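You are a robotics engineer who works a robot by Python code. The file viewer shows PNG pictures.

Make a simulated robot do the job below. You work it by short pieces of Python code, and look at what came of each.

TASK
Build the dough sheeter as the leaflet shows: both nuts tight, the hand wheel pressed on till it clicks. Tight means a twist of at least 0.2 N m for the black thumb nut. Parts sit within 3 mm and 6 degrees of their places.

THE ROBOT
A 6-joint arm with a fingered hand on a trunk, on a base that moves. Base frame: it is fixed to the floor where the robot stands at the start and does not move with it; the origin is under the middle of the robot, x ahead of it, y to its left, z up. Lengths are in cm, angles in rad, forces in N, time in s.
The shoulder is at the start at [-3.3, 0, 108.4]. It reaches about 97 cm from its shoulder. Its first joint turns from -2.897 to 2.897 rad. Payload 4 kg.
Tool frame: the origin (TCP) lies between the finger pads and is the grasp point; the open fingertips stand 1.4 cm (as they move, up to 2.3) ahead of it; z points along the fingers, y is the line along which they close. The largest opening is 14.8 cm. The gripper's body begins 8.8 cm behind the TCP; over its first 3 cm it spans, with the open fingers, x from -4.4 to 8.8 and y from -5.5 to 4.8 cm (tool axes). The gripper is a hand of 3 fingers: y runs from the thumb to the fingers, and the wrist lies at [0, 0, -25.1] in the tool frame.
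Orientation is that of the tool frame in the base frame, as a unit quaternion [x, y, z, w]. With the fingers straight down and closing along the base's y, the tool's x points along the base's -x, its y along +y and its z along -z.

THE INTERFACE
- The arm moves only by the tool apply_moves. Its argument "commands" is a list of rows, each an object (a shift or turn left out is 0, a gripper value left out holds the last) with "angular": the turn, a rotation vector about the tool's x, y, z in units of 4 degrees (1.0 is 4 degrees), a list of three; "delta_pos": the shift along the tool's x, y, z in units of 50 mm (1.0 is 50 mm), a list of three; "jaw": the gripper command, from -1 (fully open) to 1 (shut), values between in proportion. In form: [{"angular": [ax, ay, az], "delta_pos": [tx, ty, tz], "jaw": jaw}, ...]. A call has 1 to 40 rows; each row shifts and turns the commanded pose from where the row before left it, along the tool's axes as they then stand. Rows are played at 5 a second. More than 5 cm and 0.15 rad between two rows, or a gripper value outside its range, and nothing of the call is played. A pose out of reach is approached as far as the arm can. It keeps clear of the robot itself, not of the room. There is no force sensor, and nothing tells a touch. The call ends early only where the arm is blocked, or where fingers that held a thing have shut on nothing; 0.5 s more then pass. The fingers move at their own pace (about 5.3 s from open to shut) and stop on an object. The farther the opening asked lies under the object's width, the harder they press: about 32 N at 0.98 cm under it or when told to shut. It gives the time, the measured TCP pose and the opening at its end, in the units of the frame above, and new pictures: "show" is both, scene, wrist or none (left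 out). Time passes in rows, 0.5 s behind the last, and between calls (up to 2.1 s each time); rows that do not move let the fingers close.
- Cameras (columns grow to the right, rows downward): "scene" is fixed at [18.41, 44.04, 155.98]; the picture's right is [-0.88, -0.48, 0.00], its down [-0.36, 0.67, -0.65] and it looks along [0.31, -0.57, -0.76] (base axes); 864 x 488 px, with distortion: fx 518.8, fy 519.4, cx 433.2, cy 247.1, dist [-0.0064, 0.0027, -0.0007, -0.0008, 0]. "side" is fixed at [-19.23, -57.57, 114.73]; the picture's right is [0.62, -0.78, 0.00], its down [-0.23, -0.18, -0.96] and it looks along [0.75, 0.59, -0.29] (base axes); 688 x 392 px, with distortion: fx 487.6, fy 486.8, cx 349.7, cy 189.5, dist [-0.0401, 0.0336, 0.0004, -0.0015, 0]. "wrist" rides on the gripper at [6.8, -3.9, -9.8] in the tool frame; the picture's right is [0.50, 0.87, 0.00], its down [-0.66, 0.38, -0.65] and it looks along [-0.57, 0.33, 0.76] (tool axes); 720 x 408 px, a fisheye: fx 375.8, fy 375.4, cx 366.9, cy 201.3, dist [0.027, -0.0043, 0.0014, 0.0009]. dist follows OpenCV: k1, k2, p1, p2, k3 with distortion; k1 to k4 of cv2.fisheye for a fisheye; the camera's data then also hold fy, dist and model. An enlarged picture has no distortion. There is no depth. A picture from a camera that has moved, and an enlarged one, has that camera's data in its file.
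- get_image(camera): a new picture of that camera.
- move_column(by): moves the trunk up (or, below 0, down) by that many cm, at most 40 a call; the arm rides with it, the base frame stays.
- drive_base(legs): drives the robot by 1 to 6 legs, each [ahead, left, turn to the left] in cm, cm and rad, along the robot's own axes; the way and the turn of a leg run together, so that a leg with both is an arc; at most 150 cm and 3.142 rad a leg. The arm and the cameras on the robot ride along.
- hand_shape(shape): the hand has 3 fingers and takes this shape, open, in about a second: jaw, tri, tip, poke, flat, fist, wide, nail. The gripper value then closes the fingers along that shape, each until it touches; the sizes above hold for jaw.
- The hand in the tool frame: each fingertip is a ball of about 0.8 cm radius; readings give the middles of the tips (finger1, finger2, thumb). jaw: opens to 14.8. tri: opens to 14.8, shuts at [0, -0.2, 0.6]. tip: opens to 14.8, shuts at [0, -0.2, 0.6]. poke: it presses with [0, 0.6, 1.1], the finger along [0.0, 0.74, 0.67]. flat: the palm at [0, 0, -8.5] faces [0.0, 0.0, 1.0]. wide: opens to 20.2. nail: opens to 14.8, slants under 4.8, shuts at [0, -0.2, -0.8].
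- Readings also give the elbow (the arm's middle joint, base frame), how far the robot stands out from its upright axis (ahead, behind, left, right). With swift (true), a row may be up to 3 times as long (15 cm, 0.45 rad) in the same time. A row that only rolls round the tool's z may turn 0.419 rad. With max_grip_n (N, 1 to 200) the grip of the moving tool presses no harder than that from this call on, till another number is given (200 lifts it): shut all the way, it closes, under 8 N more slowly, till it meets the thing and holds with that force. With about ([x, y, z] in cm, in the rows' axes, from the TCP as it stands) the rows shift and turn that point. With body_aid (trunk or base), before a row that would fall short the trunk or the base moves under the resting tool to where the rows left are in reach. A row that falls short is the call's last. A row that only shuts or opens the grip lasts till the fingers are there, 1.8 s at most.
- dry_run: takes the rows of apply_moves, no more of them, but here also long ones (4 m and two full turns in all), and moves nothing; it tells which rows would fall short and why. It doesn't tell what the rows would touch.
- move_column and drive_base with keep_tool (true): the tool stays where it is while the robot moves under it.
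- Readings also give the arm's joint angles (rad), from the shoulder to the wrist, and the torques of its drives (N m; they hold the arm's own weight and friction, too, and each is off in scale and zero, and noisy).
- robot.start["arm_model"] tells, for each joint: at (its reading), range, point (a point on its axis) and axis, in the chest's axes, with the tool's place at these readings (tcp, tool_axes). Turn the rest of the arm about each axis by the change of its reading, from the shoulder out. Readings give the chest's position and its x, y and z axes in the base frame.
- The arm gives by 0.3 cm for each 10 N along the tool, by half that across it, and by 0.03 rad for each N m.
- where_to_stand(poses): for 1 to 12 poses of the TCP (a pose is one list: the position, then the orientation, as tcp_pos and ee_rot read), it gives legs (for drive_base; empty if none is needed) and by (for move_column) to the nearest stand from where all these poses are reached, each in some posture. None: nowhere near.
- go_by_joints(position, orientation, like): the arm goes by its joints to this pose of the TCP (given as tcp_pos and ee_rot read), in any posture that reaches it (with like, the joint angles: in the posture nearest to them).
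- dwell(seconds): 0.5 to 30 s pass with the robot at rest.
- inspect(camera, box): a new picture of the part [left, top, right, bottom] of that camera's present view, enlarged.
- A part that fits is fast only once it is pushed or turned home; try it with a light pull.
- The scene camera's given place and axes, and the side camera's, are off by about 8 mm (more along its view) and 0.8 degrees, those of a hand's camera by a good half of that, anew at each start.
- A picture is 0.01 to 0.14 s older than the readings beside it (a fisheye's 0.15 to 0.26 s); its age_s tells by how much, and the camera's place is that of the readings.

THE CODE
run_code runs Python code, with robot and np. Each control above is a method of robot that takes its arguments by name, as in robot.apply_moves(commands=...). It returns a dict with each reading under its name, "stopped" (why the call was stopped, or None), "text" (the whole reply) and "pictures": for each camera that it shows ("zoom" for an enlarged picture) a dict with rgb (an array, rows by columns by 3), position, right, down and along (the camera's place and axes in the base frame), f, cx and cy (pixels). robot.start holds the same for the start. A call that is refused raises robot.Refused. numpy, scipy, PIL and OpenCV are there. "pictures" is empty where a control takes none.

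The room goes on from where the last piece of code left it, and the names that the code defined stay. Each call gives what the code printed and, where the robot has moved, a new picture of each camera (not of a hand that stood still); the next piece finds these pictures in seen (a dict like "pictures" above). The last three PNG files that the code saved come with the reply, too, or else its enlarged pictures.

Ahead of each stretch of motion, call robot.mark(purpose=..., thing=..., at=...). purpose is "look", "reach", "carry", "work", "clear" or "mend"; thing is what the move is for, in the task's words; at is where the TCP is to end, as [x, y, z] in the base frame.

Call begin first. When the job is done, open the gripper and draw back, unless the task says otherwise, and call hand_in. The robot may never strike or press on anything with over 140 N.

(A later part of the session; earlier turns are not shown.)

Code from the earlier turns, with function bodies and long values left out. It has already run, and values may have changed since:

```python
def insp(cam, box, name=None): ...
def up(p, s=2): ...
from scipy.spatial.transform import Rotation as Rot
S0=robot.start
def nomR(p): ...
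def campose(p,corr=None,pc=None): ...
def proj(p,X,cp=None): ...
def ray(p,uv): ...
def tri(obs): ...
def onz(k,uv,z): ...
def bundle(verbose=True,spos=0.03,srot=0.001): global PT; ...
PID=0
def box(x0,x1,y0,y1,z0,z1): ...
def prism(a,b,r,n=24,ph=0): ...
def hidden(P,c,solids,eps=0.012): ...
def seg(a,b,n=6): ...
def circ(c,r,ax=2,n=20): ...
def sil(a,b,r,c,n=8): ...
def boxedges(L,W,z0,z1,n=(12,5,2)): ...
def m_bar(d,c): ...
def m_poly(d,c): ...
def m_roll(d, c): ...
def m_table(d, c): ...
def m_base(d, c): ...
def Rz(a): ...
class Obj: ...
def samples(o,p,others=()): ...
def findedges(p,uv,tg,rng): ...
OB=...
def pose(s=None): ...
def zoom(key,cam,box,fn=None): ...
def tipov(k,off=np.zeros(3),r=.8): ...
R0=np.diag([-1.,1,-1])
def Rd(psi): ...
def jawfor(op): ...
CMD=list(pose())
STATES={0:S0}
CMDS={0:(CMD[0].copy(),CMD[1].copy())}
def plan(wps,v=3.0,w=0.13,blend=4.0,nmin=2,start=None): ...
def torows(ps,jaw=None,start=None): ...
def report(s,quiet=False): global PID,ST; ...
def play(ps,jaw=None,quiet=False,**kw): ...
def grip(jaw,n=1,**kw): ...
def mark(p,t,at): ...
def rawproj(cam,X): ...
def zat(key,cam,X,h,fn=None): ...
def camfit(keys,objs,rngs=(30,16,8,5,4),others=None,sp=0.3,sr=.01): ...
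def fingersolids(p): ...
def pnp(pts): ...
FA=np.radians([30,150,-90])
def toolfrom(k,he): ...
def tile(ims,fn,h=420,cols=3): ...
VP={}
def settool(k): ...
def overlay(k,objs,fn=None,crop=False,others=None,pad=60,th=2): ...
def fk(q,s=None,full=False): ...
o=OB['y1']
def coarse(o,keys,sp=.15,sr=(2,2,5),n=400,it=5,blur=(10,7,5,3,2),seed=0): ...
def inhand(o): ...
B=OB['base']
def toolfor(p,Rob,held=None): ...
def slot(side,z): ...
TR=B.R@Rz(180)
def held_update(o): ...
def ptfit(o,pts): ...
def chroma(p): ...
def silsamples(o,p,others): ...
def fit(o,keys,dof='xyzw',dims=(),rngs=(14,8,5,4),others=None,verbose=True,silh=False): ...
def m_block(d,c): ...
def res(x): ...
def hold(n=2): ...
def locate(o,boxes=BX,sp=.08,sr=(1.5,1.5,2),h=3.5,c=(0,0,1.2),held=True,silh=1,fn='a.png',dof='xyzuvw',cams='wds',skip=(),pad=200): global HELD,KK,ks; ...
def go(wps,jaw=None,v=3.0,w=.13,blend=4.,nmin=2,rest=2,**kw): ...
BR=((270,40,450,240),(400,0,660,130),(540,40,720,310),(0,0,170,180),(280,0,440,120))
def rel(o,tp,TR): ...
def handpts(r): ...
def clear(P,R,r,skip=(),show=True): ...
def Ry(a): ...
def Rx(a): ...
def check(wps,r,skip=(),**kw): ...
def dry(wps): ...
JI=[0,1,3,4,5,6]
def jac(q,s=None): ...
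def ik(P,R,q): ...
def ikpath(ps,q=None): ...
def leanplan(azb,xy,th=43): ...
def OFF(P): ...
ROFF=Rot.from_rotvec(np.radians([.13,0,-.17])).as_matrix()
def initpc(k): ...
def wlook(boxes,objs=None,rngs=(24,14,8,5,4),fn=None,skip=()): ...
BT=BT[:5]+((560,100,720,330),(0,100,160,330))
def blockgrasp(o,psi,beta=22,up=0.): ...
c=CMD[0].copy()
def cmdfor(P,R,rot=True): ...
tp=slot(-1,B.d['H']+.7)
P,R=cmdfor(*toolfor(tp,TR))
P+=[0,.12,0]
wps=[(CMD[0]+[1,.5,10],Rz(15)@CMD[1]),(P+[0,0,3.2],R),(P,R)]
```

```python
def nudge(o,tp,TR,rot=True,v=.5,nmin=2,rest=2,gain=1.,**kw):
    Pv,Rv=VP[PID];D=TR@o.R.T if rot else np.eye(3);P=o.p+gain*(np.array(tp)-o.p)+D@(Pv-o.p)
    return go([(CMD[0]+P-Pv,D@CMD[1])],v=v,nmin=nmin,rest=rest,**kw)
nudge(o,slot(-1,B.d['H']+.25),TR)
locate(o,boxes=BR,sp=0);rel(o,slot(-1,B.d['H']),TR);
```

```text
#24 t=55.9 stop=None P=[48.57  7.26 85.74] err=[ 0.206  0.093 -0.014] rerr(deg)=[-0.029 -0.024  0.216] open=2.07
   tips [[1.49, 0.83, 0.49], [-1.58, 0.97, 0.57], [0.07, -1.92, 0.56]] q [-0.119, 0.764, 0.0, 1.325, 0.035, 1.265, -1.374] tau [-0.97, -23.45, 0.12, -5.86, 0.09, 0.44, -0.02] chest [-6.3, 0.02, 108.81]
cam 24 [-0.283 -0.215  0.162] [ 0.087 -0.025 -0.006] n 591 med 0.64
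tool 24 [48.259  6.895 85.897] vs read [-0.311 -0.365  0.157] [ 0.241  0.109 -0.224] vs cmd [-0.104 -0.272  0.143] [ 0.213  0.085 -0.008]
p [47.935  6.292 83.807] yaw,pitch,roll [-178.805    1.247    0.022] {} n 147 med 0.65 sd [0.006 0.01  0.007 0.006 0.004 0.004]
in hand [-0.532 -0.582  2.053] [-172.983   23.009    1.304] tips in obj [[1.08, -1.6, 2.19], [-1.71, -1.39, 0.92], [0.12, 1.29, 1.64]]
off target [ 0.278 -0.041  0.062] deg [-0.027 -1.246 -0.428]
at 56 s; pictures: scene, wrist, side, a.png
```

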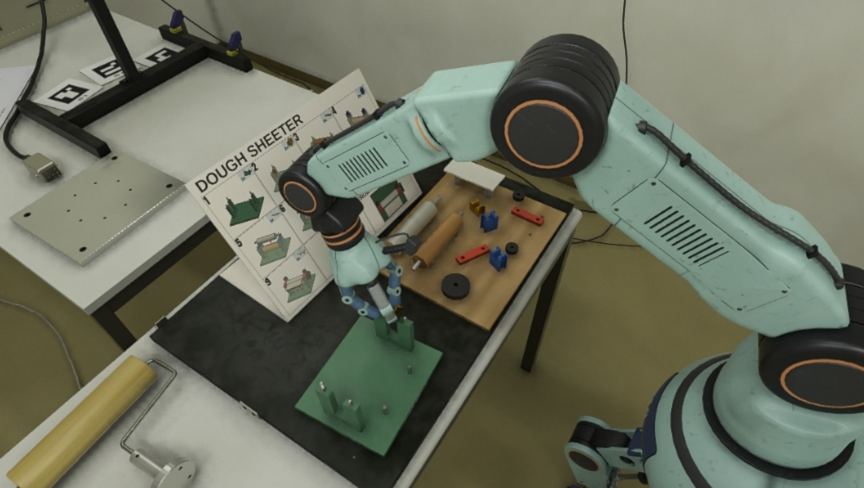

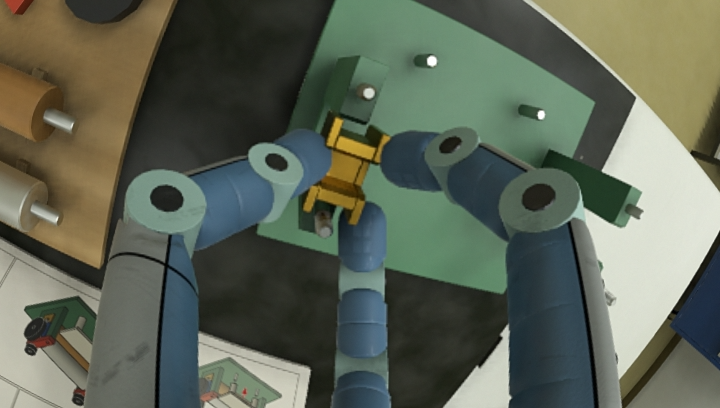

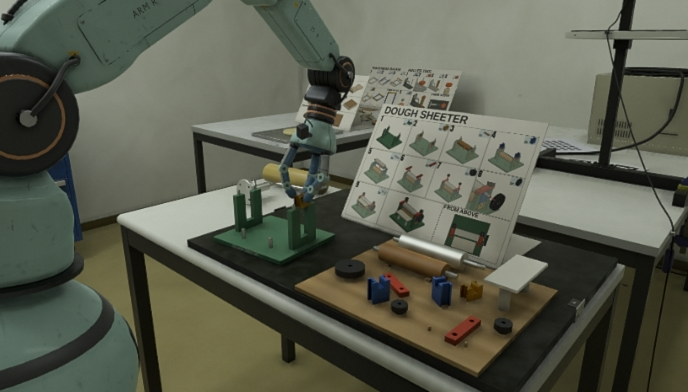

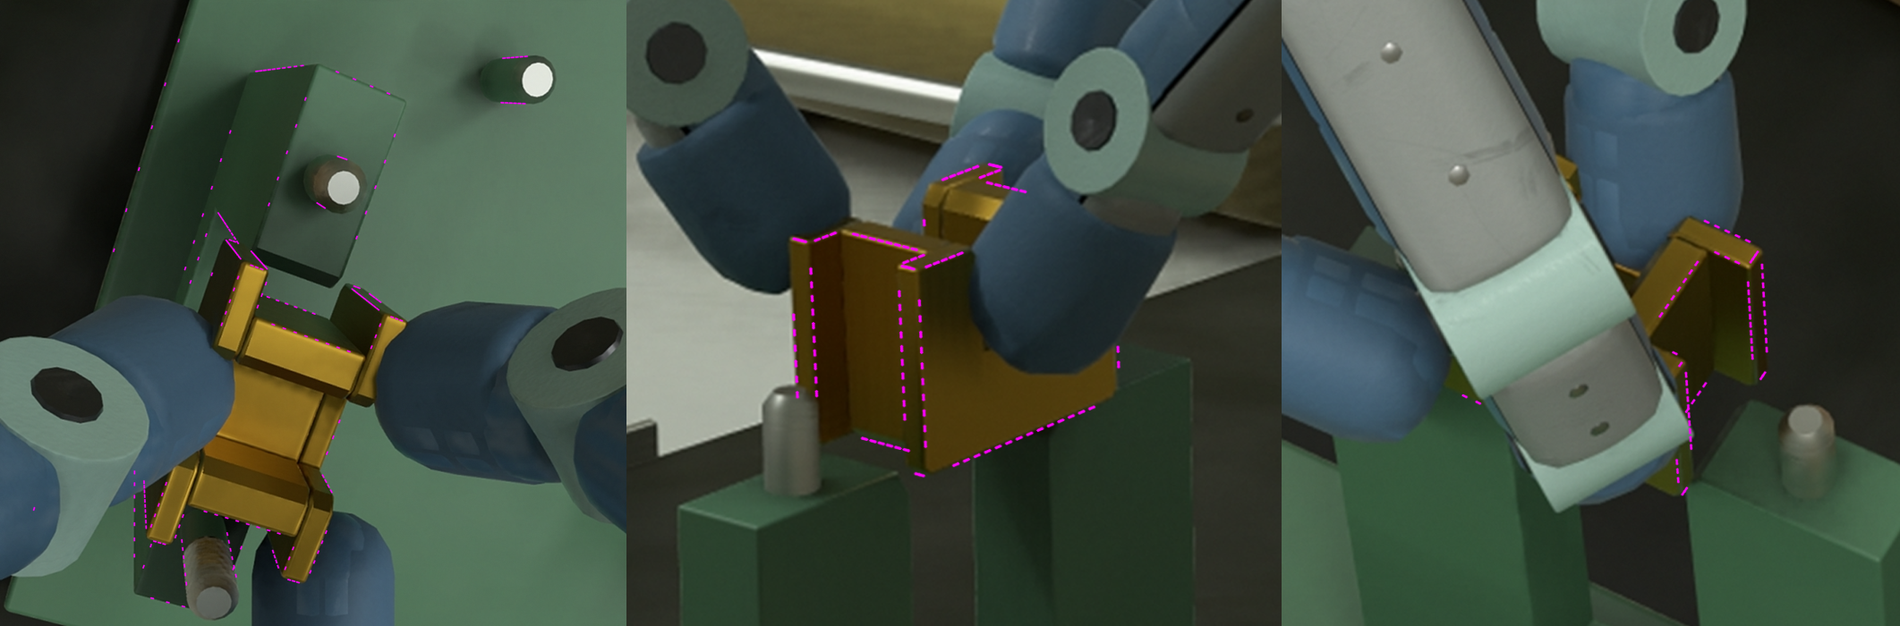

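```python
prev=None
for k in sorted(STATES):
    s=STATES[k];q=np.array(s['joint angles']);_,_,J=jac(q,s);Pc,Rc=CMDS[k];P,R=pose(s)
    e=np.linalg.solve(J,np.r_[P-Pc,Rot.from_matrix(R@Rc.T).as_rotvec()])
    ev=np.zeros(6)
    if k in VP:
        Pv,Rv=VP[k];ev=np.linalg.solve(J,np.r_[Pv-OFF(Pv)-Pc,Rot.from_matrix(ROFF.T@Rv@Rc.T).as_rotvec()])
    Pf,Rf=fk(q,S0);ef=np.linalg.solve(J,np.r_[Pf-Pc,Rot.from_matrix(Rf@Rc.T).as_rotvec()])
    if prev is not None: print(k,'dq',((q-prev)[JI]*1000).round().astype(int),'| enc',(ef*1000).round(1),'| vis',(ev*1000).round(1),'| vis-cmd',(VP[k][0]-OFF(Pc)-Pc).round(2) if k in VP else '', 'fk-cmd',(Pf-Pc).round(2))
    prev=q
```

```text
1 dq [-386  487   25   -4 -541 1525] | enc [-3.6  3.  -2.6  4.  -1.6  0.9] | vis [ -0.5  -2.9  -0.2   3.6   2.9 -14.5] | vis-cmd [0.04 0.07 0.12] fk-cmd [ 0.15  0.16 -0.09]
2 dq [  -8  138  -21   46 -117  -31] | enc [ 0.7  6.7 -6.3 10.6 -1.8 -7.9] | vis [ -1.    4.4  -3.   15.5  -3.1 -12.9] | vis-cmd [ 0.15  0.1  -0.14] fk-cmd [ 0.21 -0.03 -0.19]
3 dq [ 2 -5  7 -2  2 -2] | enc [ 1.1  8.4 -3.8  9.  -2.2 -8.7] | vis [  1.5   4.5  -1.   13.3  -5.5 -11.7] | vis-cmd [ 0.06 -0.02 -0.17] fk-cmd [ 0.01 -0.01 -0.29]
4 dq [-444  -46 -377 -276  421 -365] | enc [-0.4  5.8 -6.1  4.9  3.5 -3.7] | vis [ 1.5  2.7 -6.2  6.   4.2 -5.5] | vis-cmd [0.12 0.03 0.01] fk-cmd [ 0.06  0.11 -0.15]
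5 dq [ -99  264 -238  124  103  341] | enc [ -0.4   8.2 -10.3   1.3  -1.    1.3] | vis [ -1.7   3.5 -12.    2.3  12.6  -2.6] | vis-cmd [0.13 0.18 0.11] fk-cmd [ 0.26  0.13 -0.22]
6 dq [ -4  16 -19 -12  23  21] | enc [-0.   4.9 -5.4  3.4  0.1 -6.8] | vis [0. 0. 0. 0. 0. 0.] | vis-cmd  fk-cmd [ 0.09  0.1  -0.15]
7 dq [ 0  1  2 -2 -4  0] | enc [-0.   5.9 -3.4  1.4 -3.9 -6.8] | vis [ 0.7  4.2 -3.1  1.3 -2.8 -6.9] | vis-cmd [ 0.09  0.02 -0.17] fk-cmd [ 0.07  0.06 -0.26]
8 dq [ -35  -94  194  -93 -244 -386] | enc [ 0.7  9.2 -6.1  2.9  1.9 -4.9] | vis [  0.7  14.3 -22.    3.5  18.7  31.1] | vis-cmd [ 0.22  0.06 -0.27] fk-cmd [-0.02  0.01 -0.36]
9 dq [ 0  0 -2  0  0  2] | enc [ 0.7  9.2 -8.   2.9  1.9 -2.9] | vis [ 0.3  7.3 -9.7  1.5  5.8 -1.8] | vis-cmd [ 0.13  0.04 -0.17] fk-cmd [ 0.08  0.04 -0.31]
10 dq [0 0 0 0 1 0] | enc [ 0.7  9.2 -8.   2.9  2.9 -2.9] | vis [  1.3   8.4 -10.7   5.4   5.9  -4.8] | vis-cmd [ 0.14  0.05 -0.21] fk-cmd [ 0.05  0.03 -0.31]
11 dq [ 116 -204   30  -48  210   64] | enc [ 1.2  0.4  1.5  2.2  0.2 -7.6] | vis [  2.3  -0.4  -2.    4.9   2.8 -10. ] | vis-cmd [ 0.03 -0.04  0.07] fk-cmd [-0.09 -0.04 -0.06]
12 dq [ 0  0  0 -2  0  2] | enc [ 1.2  0.4  1.5  0.2  0.2 -5.6] | vis [ 1.3 -0.9  0.3  1.1  1.1 -7.1] | vis-cmd [-0.02 -0.06  0.04] fk-cmd [-0.08 -0.08 -0.06]
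13 dq [ 350  185  -21  188 -204 -703] | enc [ -4.7   8.5 -12.7  -4.   10.3   8.8] | vis [ -4.2   7.1 -13.9  -4.4  11.2   9.1] | vis-cmd [ 0.25  0.15 -0.07] fk-cmd [ 0.17  0.19 -0.18]
14 dq [  6  -7  15   4 -11  -7] | enc [-4.2  5.4 -9.7 -2.3  7.1  9.3] | vis [-4.4  3.9 -9.6 -3.8 11.   9.1] | vis-cmd [0.13 0.19 0.  ] fk-cmd [ 0.19  0.18 -0.08]
15 dq [0 0 0 0 0 0] | enc [-4.2  5.4 -9.7 -2.3  7.1  9.3] | vis [ -4.5   3.8 -10.1  -4.2  11.9   9.5] | vis-cmd [0.14 0.19 0.02] fk-cmd [ 0.19  0.18 -0.08]
16 dq [ -517     5   576 -1957   204  2778] | enc [ 1.8  1.7 -5.1  5.  -2.7 -8.3] | vis [  6.5  -3.5  -3.9   2.7  -4.8 -13.3] | vis-cmd [ 0.2  -0.17  0.1 ] fk-cmd [ 0.1  -0.03 -0.07]
17 dq [-72 -73  49  95   4 -36] | enc [-0.5  4.5 -8.6  5.9 -2.9 -8.3] | vis [ 10.8  18.8 -15.  -13.1  -2.5   3.8] | vis-cmd [ 0.39 -0.17 -0.61] fk-cmd [ 0.18  0.14 -0.14]
18 dq [  430   -25  -307  1806  -442 -1760] | enc [ 0.1  4.7 -7.5 -5.   4.1 -0.9] | vis [ 0.3  1.8 -6.2 -4.1  6.2 -0.9] | vis-cmd [ 0.13 -0.05  0.02] fk-cmd [ 0.17 -0.05 -0.09]
19 dq [-4 -8  4 -3  4  7] | enc [-3.2  1.4  1.4  1.1 -3.6  2.6] | vis [-3.6 -3.5  3.3 -1.6 -1.1  6.7] | vis-cmd [-0.04  0.16  0.1 ] fk-cmd [-0.03  0.16 -0.09]
20 dq [ 138  152 -274  336  473 -373] | enc [ -3.1   2.    5.9   6.2 -10.9  -1.8] | vis [ -3.7  -1.8   7.9   8.1 -10.4  -2.7] | vis-cmd [-0.06  0.27 -0.09] fk-cmd [-0.08  0.2  -0.24]
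21 dq [ 2  5 -6  0 -2 -2] | enc [ -1.    3.3   1.1   5.5 -10.4  -2.8] | vis [-3.4  0.8  2.8  3.9 -6.   2.3] | vis-cmd [-0.01  0.2  -0.11] fk-cmd [ 0.11  0.06 -0.23]
22 dq [ -2 -19   7  -3  12   7] | enc [ -3.3   1.8   2.9   6.1 -10.3  -0.7] | vis [ -4.4  -2.4   7.3   7.9 -10.9  -1.3] | vis-cmd [ 0.    0.3  -0.06] fk-cmd [ 0.07  0.2  -0.19]
23 dq [-262   20 -426 -283  451 -148] | enc [-3.6 -1.2  2.3  3.6  4.1  3.1] | vis [-2.4 -3.2  4.4  4.5  3.6  1.7] | vis-cmd [-0.22  0.21  0.12] fk-cmd [-0.2   0.26  0.07]
24 dq [  0  14  -8  -5 -20   1] | enc [-4.4  3.6 -5.3 -0.4  1.  -0.2] | vis [-2.4  2.9 -3.6  1.   2.1 -1.1] | vis-cmd [ 0.02  0.16 -0.06] fk-cmd [ 0.08  0.25 -0.07]
at 56 s; pictures: none, as the robot has not moved
```

```python
c=CMD[0].copy();R=CMD[1]
play([(c+B.R@d,R) for d in([-.12,.025,-.03],[-.2,.04,-.12],[-.22,.04,-.35],[-.22,.04,-.7],[-.22,.04,-.7],[-.22,.04,-.7])])
locate(o,boxes=BR,sp=.1);rel(o,slot(-1,B.d['H']),TR);
```

```text
#25 t=57.2 stop=None P=[48.39  7.31 84.94] err=[ 0.247  0.109 -0.114] rerr(deg)=[-0.029 -0.024  0.216] open=2.07
   tips [[1.49, 0.83, 0.49], [-1.58, 0.97, 0.57], [0.07, -1.92, 0.56]] q [-0.117, 0.771, 0.0, 1.337, 0.035, 1.248, -1.375] tau [-0.4, -23.06, 0.02, -5.85, 0.02, 0.45, 0.02] chest [-6.3, 0.02, 108.81]
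cam 25 [-0.201 -0.22   0.091] [ 0.074 -0.046  0.02 ] n 569 med 0.57
tool 25 [48.004  6.892 85.198] vs read [-0.386 -0.418  0.258] [ 0.254  0.1   -0.225] vs cmd [-0.139 -0.308  0.144] [ 0.225  0.076 -0.008]
p [47.68   6.298 83.079] yaw,pitch,roll [-178.704    0.942   -0.069] {} n 131 med 0.92 sd [0.008 0.011 0.008 0.007 0.005 0.003]
in hand [-0.542 -0.573  2.08 ] [-172.881   22.692    1.262] tips in obj [[1.09, -1.6, 2.21], [-1.71, -1.38, 0.95], [0.13, 1.3, 1.67]]
off target [ 0.023 -0.028 -0.666] deg [ 0.066 -0.942 -0.327]
at 57 s; pictures: scene, wrist, side, a.png
```

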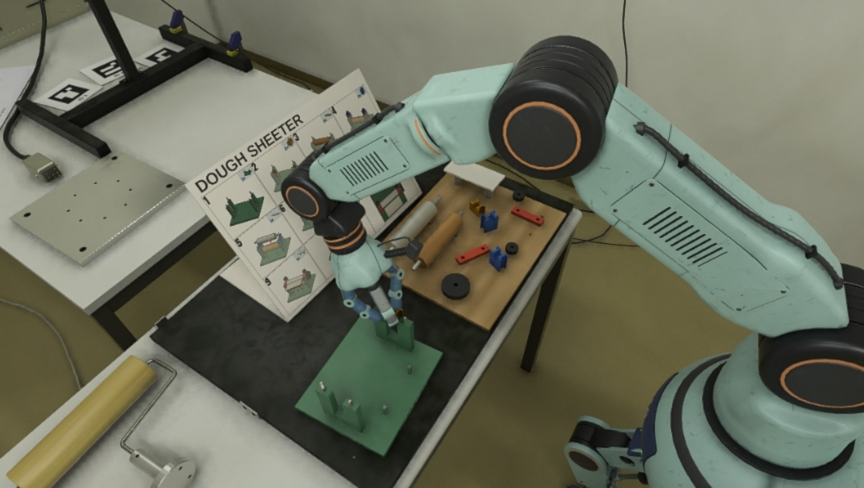

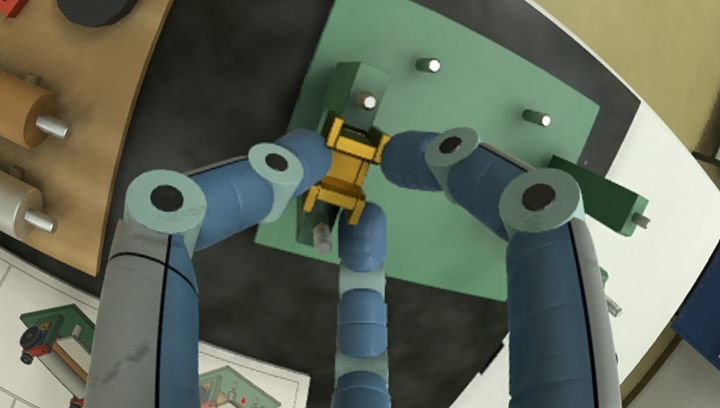

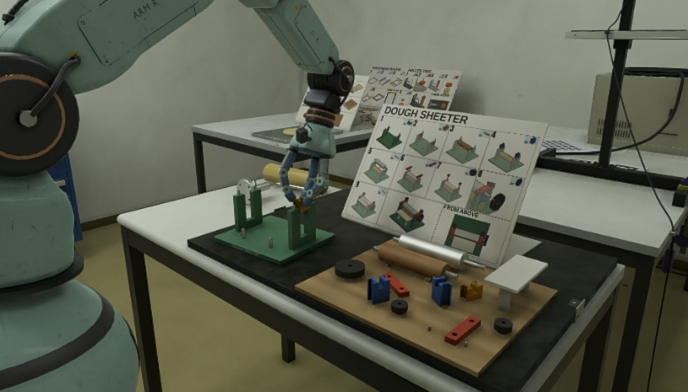

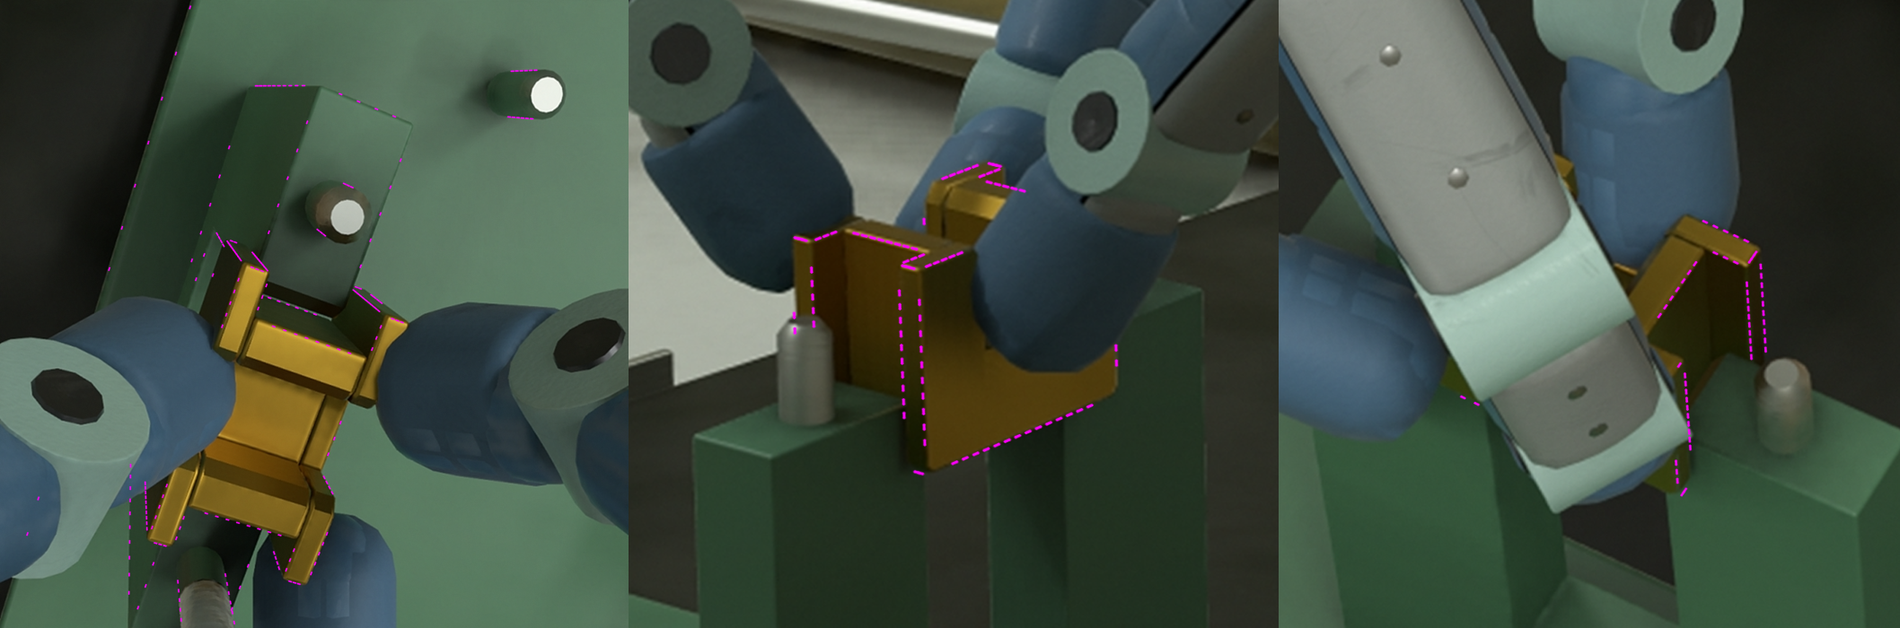

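```python
print(clear(VP[PID][0]-[0,0,5.7],VP[PID][1],1.9,['y1']),clear(VP[PID][0]-[0,0,5.7],VP[PID][1],2.7,['y1']))
D=Rot.from_rotvec(B.R@np.radians([0,.6,.2])).as_matrix()
go([(CMD[0]+[0,.04,-5.35],D@CMD[1])],v=.9)
BL=((270,40,450,240),(400,0,660,160),(540,100,720,360),(0,0,190,200),(200,0,440,140))
locate(o,boxes=BL,sp=.1);rel(o,slot(-1,B.d['h0']),TR);
```

```text
{'base': -0.12, 'zmin': 77.46} {'base': 0.2, 'zmin': 77.19}
#26 t=59.3 stop=None P=[48.08  7.31 79.72] err=[-0.063  0.069  0.016] rerr(deg)=[-0.214 -0.142  0.053] open=2.07
   tips [[1.44, 0.89, 0.46], [-1.58, 0.97, 0.57], [0.07, -1.92, 0.56]] q [-0.119, 0.866, 0.0, 1.319, 0.033, 1.18, -1.375] tau [-0.84, -22.68, 0.16, -3.84, 0.04, 0.96, 0.01] chest [-6.28, 0.02, 108.82]
cam 26 [-0.064 -0.084  0.195] [ 0.046  0.058 -0.09 ] n 405 med 0.58
tool 26 [47.956  6.898 80.008] vs read [-0.124 -0.412  0.288] [ 0.146  0.11  -0.2  ] vs cmd [-0.187 -0.342  0.304] [-0.069 -0.031 -0.147]
p [47.62   6.302 77.944] yaw,pitch,roll [-178.869    0.133    0.018] {} n 93 med 0.62 sd [0.013 0.01  0.011 0.006 0.008 0.003]
in hand [-0.528 -0.564  2.033] [-173.136   22.387    0.954] tips in obj [[1.05, -1.64, 2.16], [-1.69, -1.38, 0.91], [0.14, 1.3, 1.63]]
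off target [-0.037 -0.022  0.55 ] deg [-0.018 -0.133 -0.492]
at 59 s; pictures: scene, wrist, side, a.png
```

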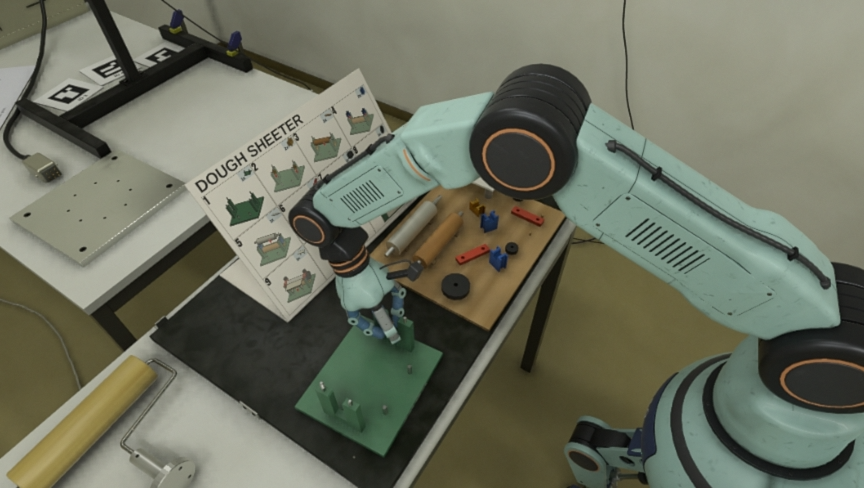

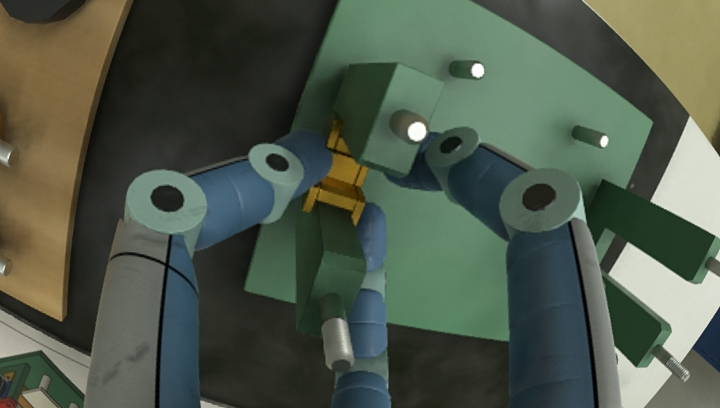

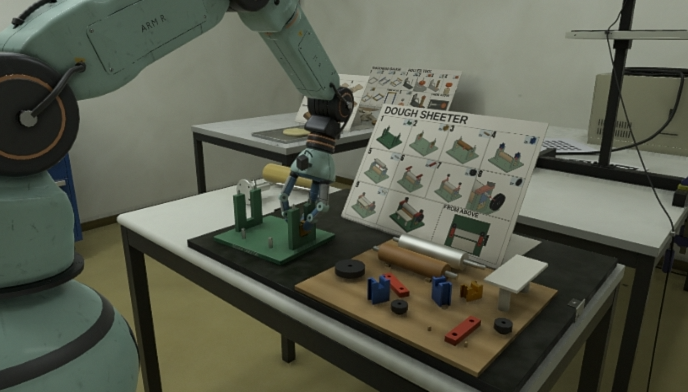

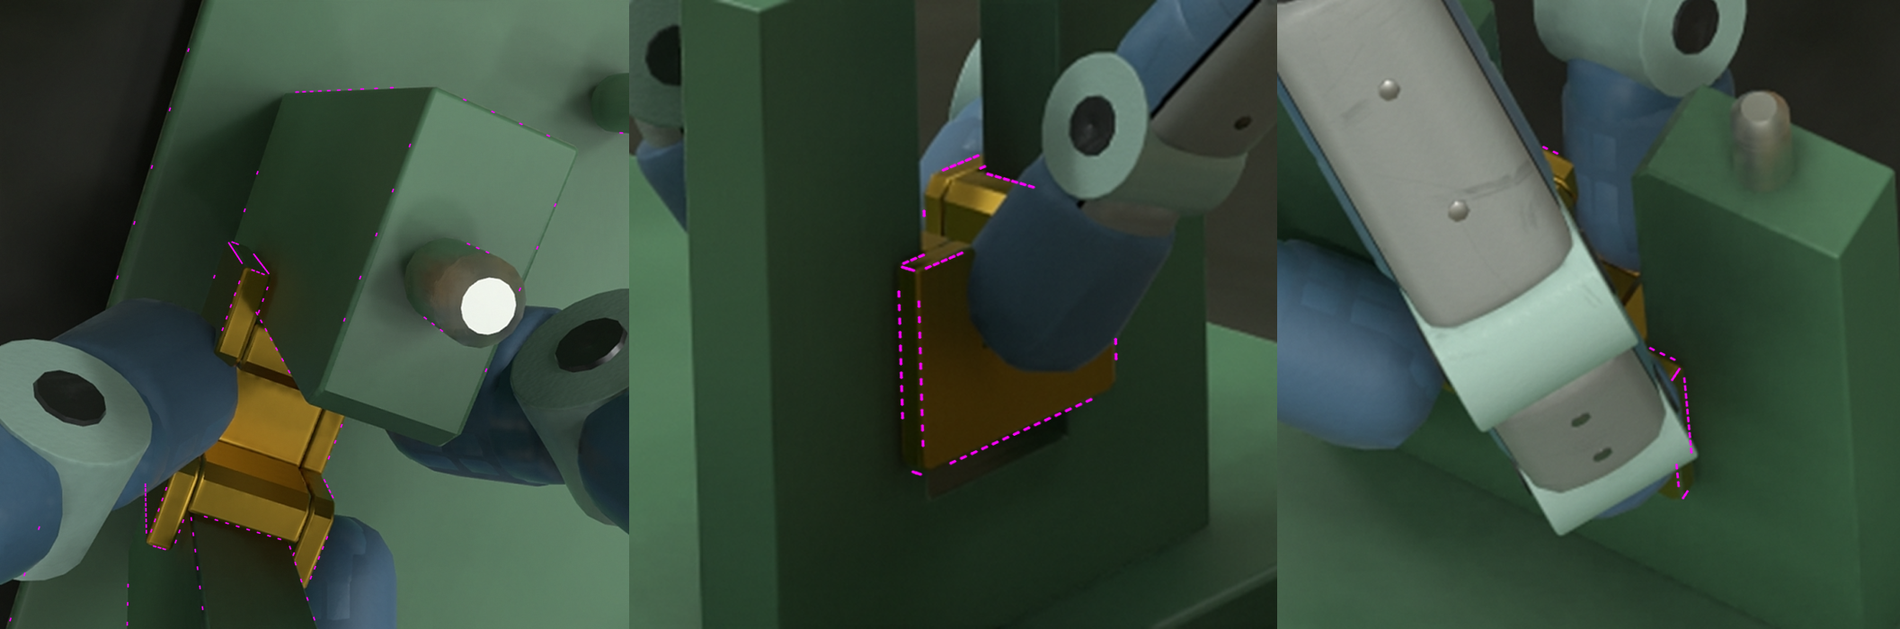

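```python
go([(CMD[0]+[0,0,-.58],None)],v=.4,rest=0)
mark('clear','brass bearing block',CMD[0]+[0,0,9])
play(hold(1),jaw=jawfor(4.0))
o.p=slot(-1,B.d['h0']);o.R=TR.copy()
zat('dg','side',o.p+[0,0,1.2],3.5);overlay('dg',[o],'a.png')
def blockgrasp(o,psi,beta=22,up=0.,roll=0,k=0):
    R=Rz(psi)@Rx(roll)@Ry(beta)@Rz(120*k)@R0;c=o.p+[0,0,o.d['H']-.8+up]+Rz(psi)@[0,.64,0];return c-R@[0,0,.6],R
for n in('y2','u1','u2'):
    q=OB[n]
    for psi in(q.eul()[0],q.eul()[0]-180):
        for beta in(22,0,-22):
            G,R=blockgrasp(q,psi,beta,.2);print(n,round(psi),beta,clear(G,R,2.7,[n]+(['y2','wood'] if n!='y2' else [])))
```

```text
#27 t=60.3 stop=None P=[48.27  7.26 79.27] err=[0.127 0.019 0.146] rerr(deg)=[-0.231 -0.03  -0.06 ] open=2.08
   tips [[1.44, 0.89, 0.46], [-1.49, 1.15, 0.57], [0.0, -1.79, 0.59]] q [-0.117, 0.88, 0.0, 1.311, 0.033, 1.175, -1.375] tau [-0.94, -21.46, 0.23, -4.83, -0.12, 0.17, -0.01] chest [-6.32, 0.03, 108.82]
#28 t=61.4 stop=None P=[48.09  7.28 79.1 ] err=[-0.053  0.039 -0.024] rerr(deg)=[-0.231 -0.03  -0.06 ] open=4.2
   tips [[2.37, 1.4, 0.56], [-2.5, 1.44, 0.6], [-0.01, -2.87, 0.7]] q [-0.117, 0.881, 0.0, 1.312, 0.033, 1.171, -1.375] tau [-0.92, -23.53, -0.02, -5.29, 0.07, 0.44, 0.01] chest [-6.31, 0.02, 108.81]
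y2 -26 22 {'u2': 0.67, 'steel': 1.49, 'tab': -1.04, 'zmin': 75.18}
y2 -26 0 {'u2': -0.48, 'tab': -0.78, 'zmin': 76.05}
y2 -26 -22 {'u2': -0.61, 'tab': -0.33, 'zmin': 75.18}
y2 -206 22 {'u2': 1.27, 'wood': 0.4, 'tab': -1.13, 'zmin': 75.18}
y2 -206 0 {'u2': 1.38, 'wood': 0.37, 'tab': -0.78, 'zmin': 76.05}
y2 -206 -22 {'wood': 0.33, 'tab': -1.15, 'zmin': 75.18}
u1 -26 22 {'b1': 1.19, 'n1': 1.43, 'zmin': 76.66}
u1 -26 0 {'n1': 1.43, 'zmin': 77.54}
u1 -26 -22 {'n1': 1.43, 'zmin': 76.66}
u1 -206 22 {'zmin': 76.66}
u1 -206 0 {'n1': 1.48, 'zmin': 77.54}
u1 -206 -22 {'b1': 1.4, 'n1': 0.82, 'zmin': 76.66}
u2 54 22 {'zmin': 76.67}
u2 54 0 {'zmin': 77.55}
u2 54 -22 {'zmin': 76.67}
u2 -126 22 {'zmin': 76.67}
u2 -126 0 {'tab': 1.45, 'zmin': 77.55}
u2 -126 -22 {'zmin': 76.67}
at 61 s; pictures: scene, wrist, side, a.png
```

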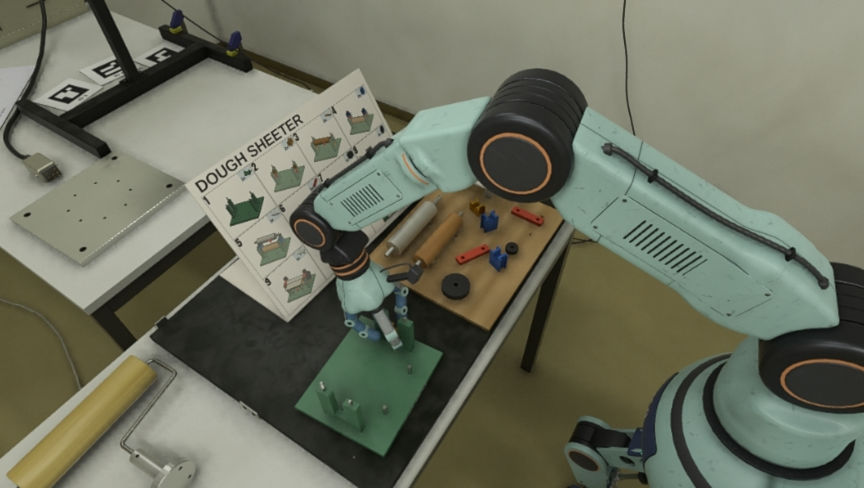

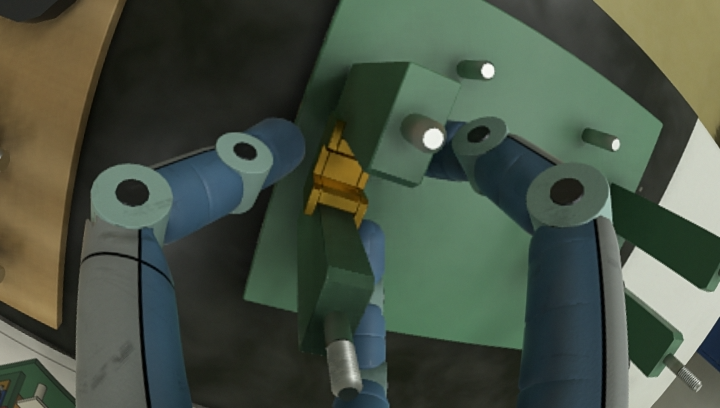

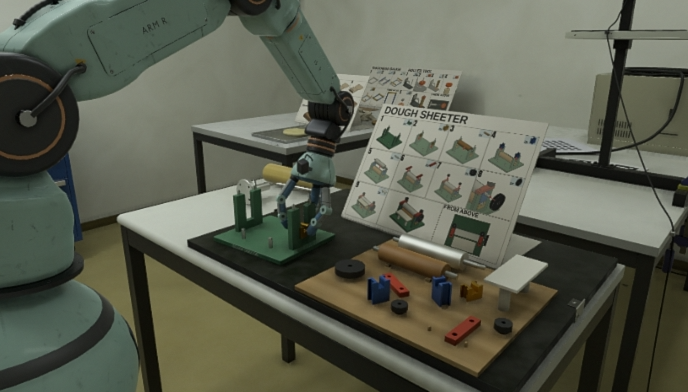

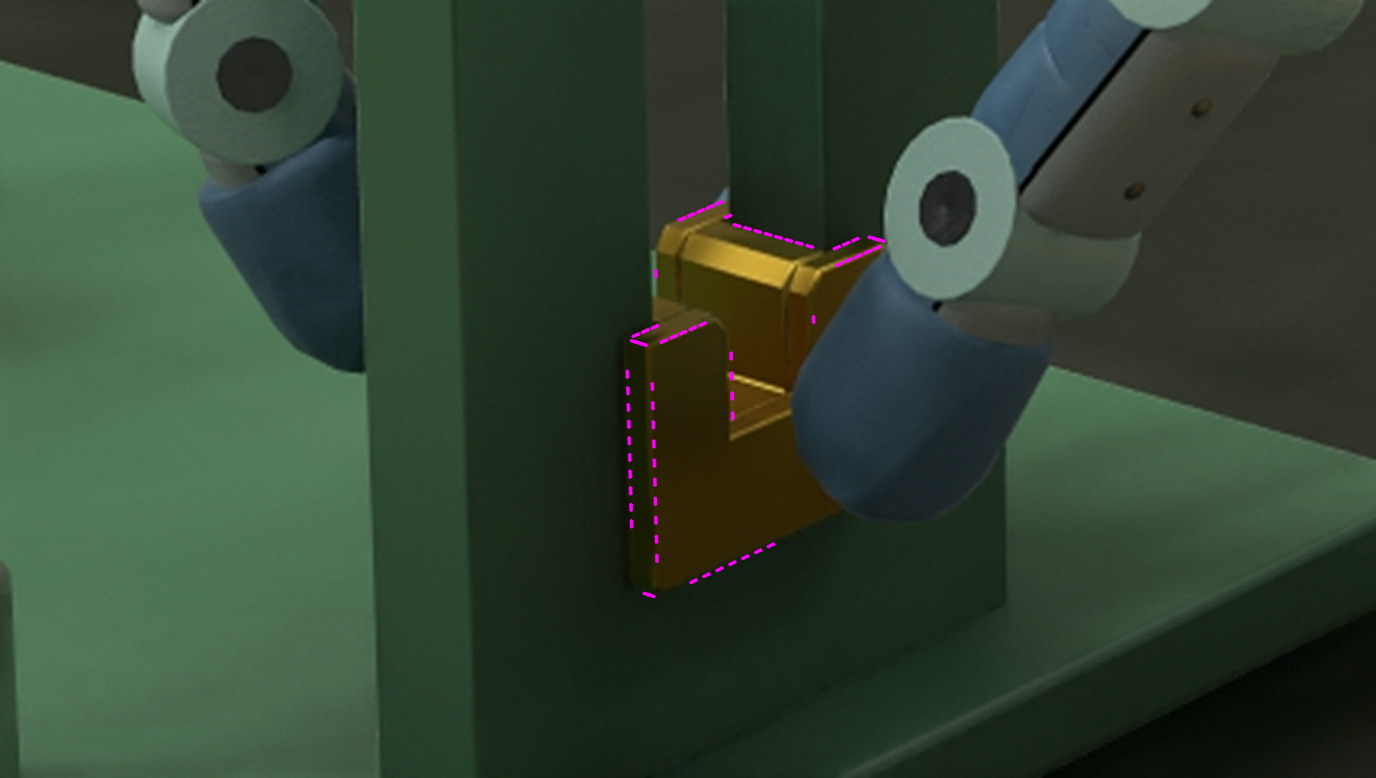

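```python
def handpts(r):
    out=[]
    for i,a in enumerate(FA):
        u=np.array([np.cos(a),np.sin(a),0]);t=u*r+[0,0,.6]
        if i<2: d=u*(4.65+(r-3.1)*.72)+[0,0,-1.25-(r-3.1)*.2];m=u*(5.63+(r-3.1)*.35)+[0,0,-4.5-(r-3.1)*.25]
        else: d=u*(4.1+(r-3.2)*.75)+[0,0,-1.7];m=u*(5.86+(r-3.2)*.4)+[0,0,-4.6-(r-3.2)*.25]
        b=u*3.4+[0,0,-9]
        for p,q,rad in((t,d,.83),(d,m,.85),(m,b,1.05)): out+=[np.r_[p+(q-p)*s,rad] for s in np.linspace(0,1,7)]
    out+=[[0,0,-13,4.5],[0,0,-19,4.5],[0,0,-25.1,5.5],[7.4,-4.3,-10.7,1.9]]+[[3*np.cos(a),3*np.sin(a),-10.2,1.7] for a in np.linspace(0,6.28,12)]
    return np.array(out)
q=OB['y2'];skip=[n for n in OB if n not in('tab','u2','wood','steel')]
for psi in(q.eul()[0],q.eul()[0]-180):
  for k in(0,1,2):
    for beta in(-28,-20,-10,0,10,20):
        out=[]
        for roll in(0,6,12,18):
            rl=-roll if psi>-100 else roll
            G,R=blockgrasp(q,psi,beta,.1,rl,k);c=clear(G,R,2.5,skip);c.pop('zmin');n=min(c,key=c.get);out.append((roll,n,c[n]))
        if max(x[2] for x in out)>.1: print(round(psi),k,beta,out)
print('pinch grips')
for az in(q.eul()[0],q.eul()[0]+180):
  for k in(0,1,2):
    for dz in(0,):
        u=np.array([np.cos(FA[k]),np.sin(FA[k]),0]);v=R0@u;psi=az-np.degrees(np.arctan2(v[1],v[0]))
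        for roll in(0,-8):
            R=Rx(roll)@Rd(psi);G=q.p+[0,0,1.5]+R@u*.35-R@[0,0,.6];print(round(az),k,round(psi),roll,clear(G,R,2.6,skip[:0]))
```

```text
pinch grips
-26 0 -176 0 {'y2': 0.48, 'wood': 0.89, 'tab': -0.05, 'zmin': 75.81}
-26 0 -176 -8 {'y2': 0.46, 'wood': 0.77, 'tab': 0.45, 'zmin': 75.47}
-26 1 -56 0 {'y2': 0.48, 'wood': 0.78, 'tab': -0.05, 'zmin': 75.81}
-26 1 -56 -8 {'y2': 0.46, 'wood': 0.68, 'tab': 0.21, 'zmin': 75.47}
-26 2 64 0 {'y2': 0.48, 'wood': 0.78, 'tab': 0.05, 'zmin': 75.81}
-26 2 64 -8 {'y2': 0.46, 'wood': 0.68, 'tab': 0.53, 'zmin': 75.47}
154 0 4 0 {'y2': 0.48, 'u2': -0.96, 'wood': 0.69, 'tab': -0.95, 'zmin': 75.81}
154 0 4 -8 {'y2': 0.46, 'u2': -1.05, 'wood': 0.46, 'tab': -0.99, 'zmin': 75.58}
154 1 124 0 {'y2': 0.48, 'u2': -0.96, 'wood': 0.91, 'tab': -1.06, 'zmin': 75.81}
154 1 124 -8 {'y2': 0.46, 'u2': -1.05, 'wood': 0.68, 'tab': -1.0, 'zmin': 75.58}
154 2 244 0 {'y2': 0.48, 'u2': -0.41, 'wood': 0.69, 'tab': -1.06, 'zmin': 75.81}
154 2 244 -8 {'y2': 0.46, 'u2': -0.74, 'wood': 0.46, 'tab': -1.0, 'zmin': 75.58}
at 61 s; pictures: none, as the robot has not moved
```

```python
az=q.eul()[0];res_=[]
def pinch(dy,ro,pi,h=1.5):
    R=Rz(az)@Rx(ro)@Ry(pi)@Rd(-30+dy);return q.p+[0,0,h]+Rz(az)@[.4,0,0]-R@[0,0,.6],R
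for dy in(-8,-4,0,4,8):
    for ro in(0,-5,-10,-14):
        for pi in(-12,-6,0,6):
            G,R=pinch(dy,ro,pi);c={}
            for s in(0,1,2,3,4):
                for n,v in clear(G-R@[0,0,s],R,2.5,skip).items(): c[n]=min(c.get(n,99),v)
            c.pop('zmin');res_.append((min(c.values()),dy,ro,pi,c))
res_.sort(key=lambda x:-x[0])
for r in res_[:8]+[r for r in res_ if r[2]==-10][:6]+[r for r in res_ if r[2]==-5][:5]: print(r)
```

```text
(0.54, 0, -10, -12, {'wood': 0.61, 'tab': 0.54, 'u2': 1.49})
(0.47, 0, -5, -12, {'wood': 0.75, 'tab': 0.47, 'u2': 1.39})
(0.42, -4, -10, -12, {'wood': 0.42, 'tab': 0.55})
(0.41, 0, -14, -12, {'wood': 0.41, 'tab': 0.56})
(0.39, -4, -10, -6, {'wood': 0.43, 'tab': 0.39})
(0.36, 0, -14, -6, {'wood': 0.36, 'tab': 0.36})
(0.31, 4, -14, -12, {'u2': 1.31, 'wood': 0.68, 'tab': 0.31})
(0.3, -4, -5, -12, {'wood': 0.52, 'tab': 0.3})
(0.54, 0, -10, -12, {'wood': 0.61, 'tab': 0.54, 'u2': 1.49})
(0.42, -4, -10, -12, {'wood': 0.42, 'tab': 0.55})
(0.39, -4, -10, -6, {'wood': 0.43, 'tab': 0.39})
(0.28, 0, -10, -6, {'wood': 0.61, 'tab': 0.28})
(0.27, 4, -10, -12, {'u2': 1.22, 'wood': 0.85, 'tab': 0.27})
(0.24, -8, -10, -12, {'wood': 0.24, 'tab': 0.28})
(0.47, 0, -5, -12, {'wood': 0.75, 'tab': 0.47, 'u2': 1.39})
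(0.3, -4, -5, -12, {'wood': 0.52, 'tab': 0.3})
(0.23, 4, -5, -12, {'u2': 1.11, 'wood': 0.99, 'tab': 0.23})
(0.2, 0, -5, -6, {'wood': 0.71, 'tab': 0.2})
(0.13, -4, -5, -6, {'wood': 0.48, 'tab': 0.13})
at 61 s; pictures: none, as the robot has not moved
```

```python
o=q;G,R=pinch(0,-7,-12,1.55);G=G+Rz(az)@[.13,0,0];print(clear(G,R,2.5))
BIAS=np.array([-.04,.14,0.])
def cmd0(P,R): return P-OFF(P)-BIAS,ROFF.T@R
P,Rc=cmd0(G-R@[0,0,4.5],R)
wps=[(CMD[0]+[0,0,11],None),(P-R@[0,0,8],Rc),(P,Rc)];check(wps,2.7,blend=2);ps=plan(wps,v=3.5,blend=2);ikpath(ps)
mark('reach','second brass bearing block',G)
play(ps+ps[-1:]*2,jaw=lambda i,n:jawfor(3.4) if i>6 else None,max_grip_n=5)
ks=wlook(BT,fn='a.png');inhand(o);print((VP[PID][0]-G)@R)
```

```text
{'y2': 0.35, 'wood': 0.66, 'tab': 0.41, 'zmin': 75.34}
clearance {'y1': 0.24, 'base': 0.23, 'zmin': 77.35, 'tab': 0.93}
end q [ 0.46  0.69  0.    1.63 -0.11  0.46 -0.96] limit margin 0.68 min|q6| 0.46 max step 0.08 err 0.00
#29 t=65.4 stop=None P=[ 49.27 -28.95  81.29] err=[-0.062  0.135 -0.151] rerr(deg)=[ 0.082 -0.029 -0.11 ] open=3.27
   tips [[2.06, 1.16, 0.57], [-2.24, 1.19, 0.53], [-0.03, -2.44, 0.64]] q [0.456, 0.695, 0.0, 1.641, -0.115, 0.454, -0.955] tau [0.95, -21.16, 0.0, -5.06, -0.07, -0.26, 0.03] chest [-6.31, 0.02, 108.82]
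cam 29 [ 0.039 -0.066  0.169] [0.12  0.227 0.002] n 670 med 0.52
tool 29 [ 48.976 -29.188  81.431] vs read [-0.294 -0.238  0.141] [ 0.229  0.057 -0.13 ] vs cmd [-0.355 -0.103 -0.01 ] [ 0.312  0.028 -0.24 ]
in hand [ 0.68  -0.086  6.31 ] [30.058 11.888  6.861] tips in obj [[-1.74, 2.41, 5.25], [1.91, 0.4, 6.31], [-1.72, -1.73, 5.68]]
[ 0.122 -0.178 -4.314]
at 65 s; pictures: scene, wrist, side, a.png
```

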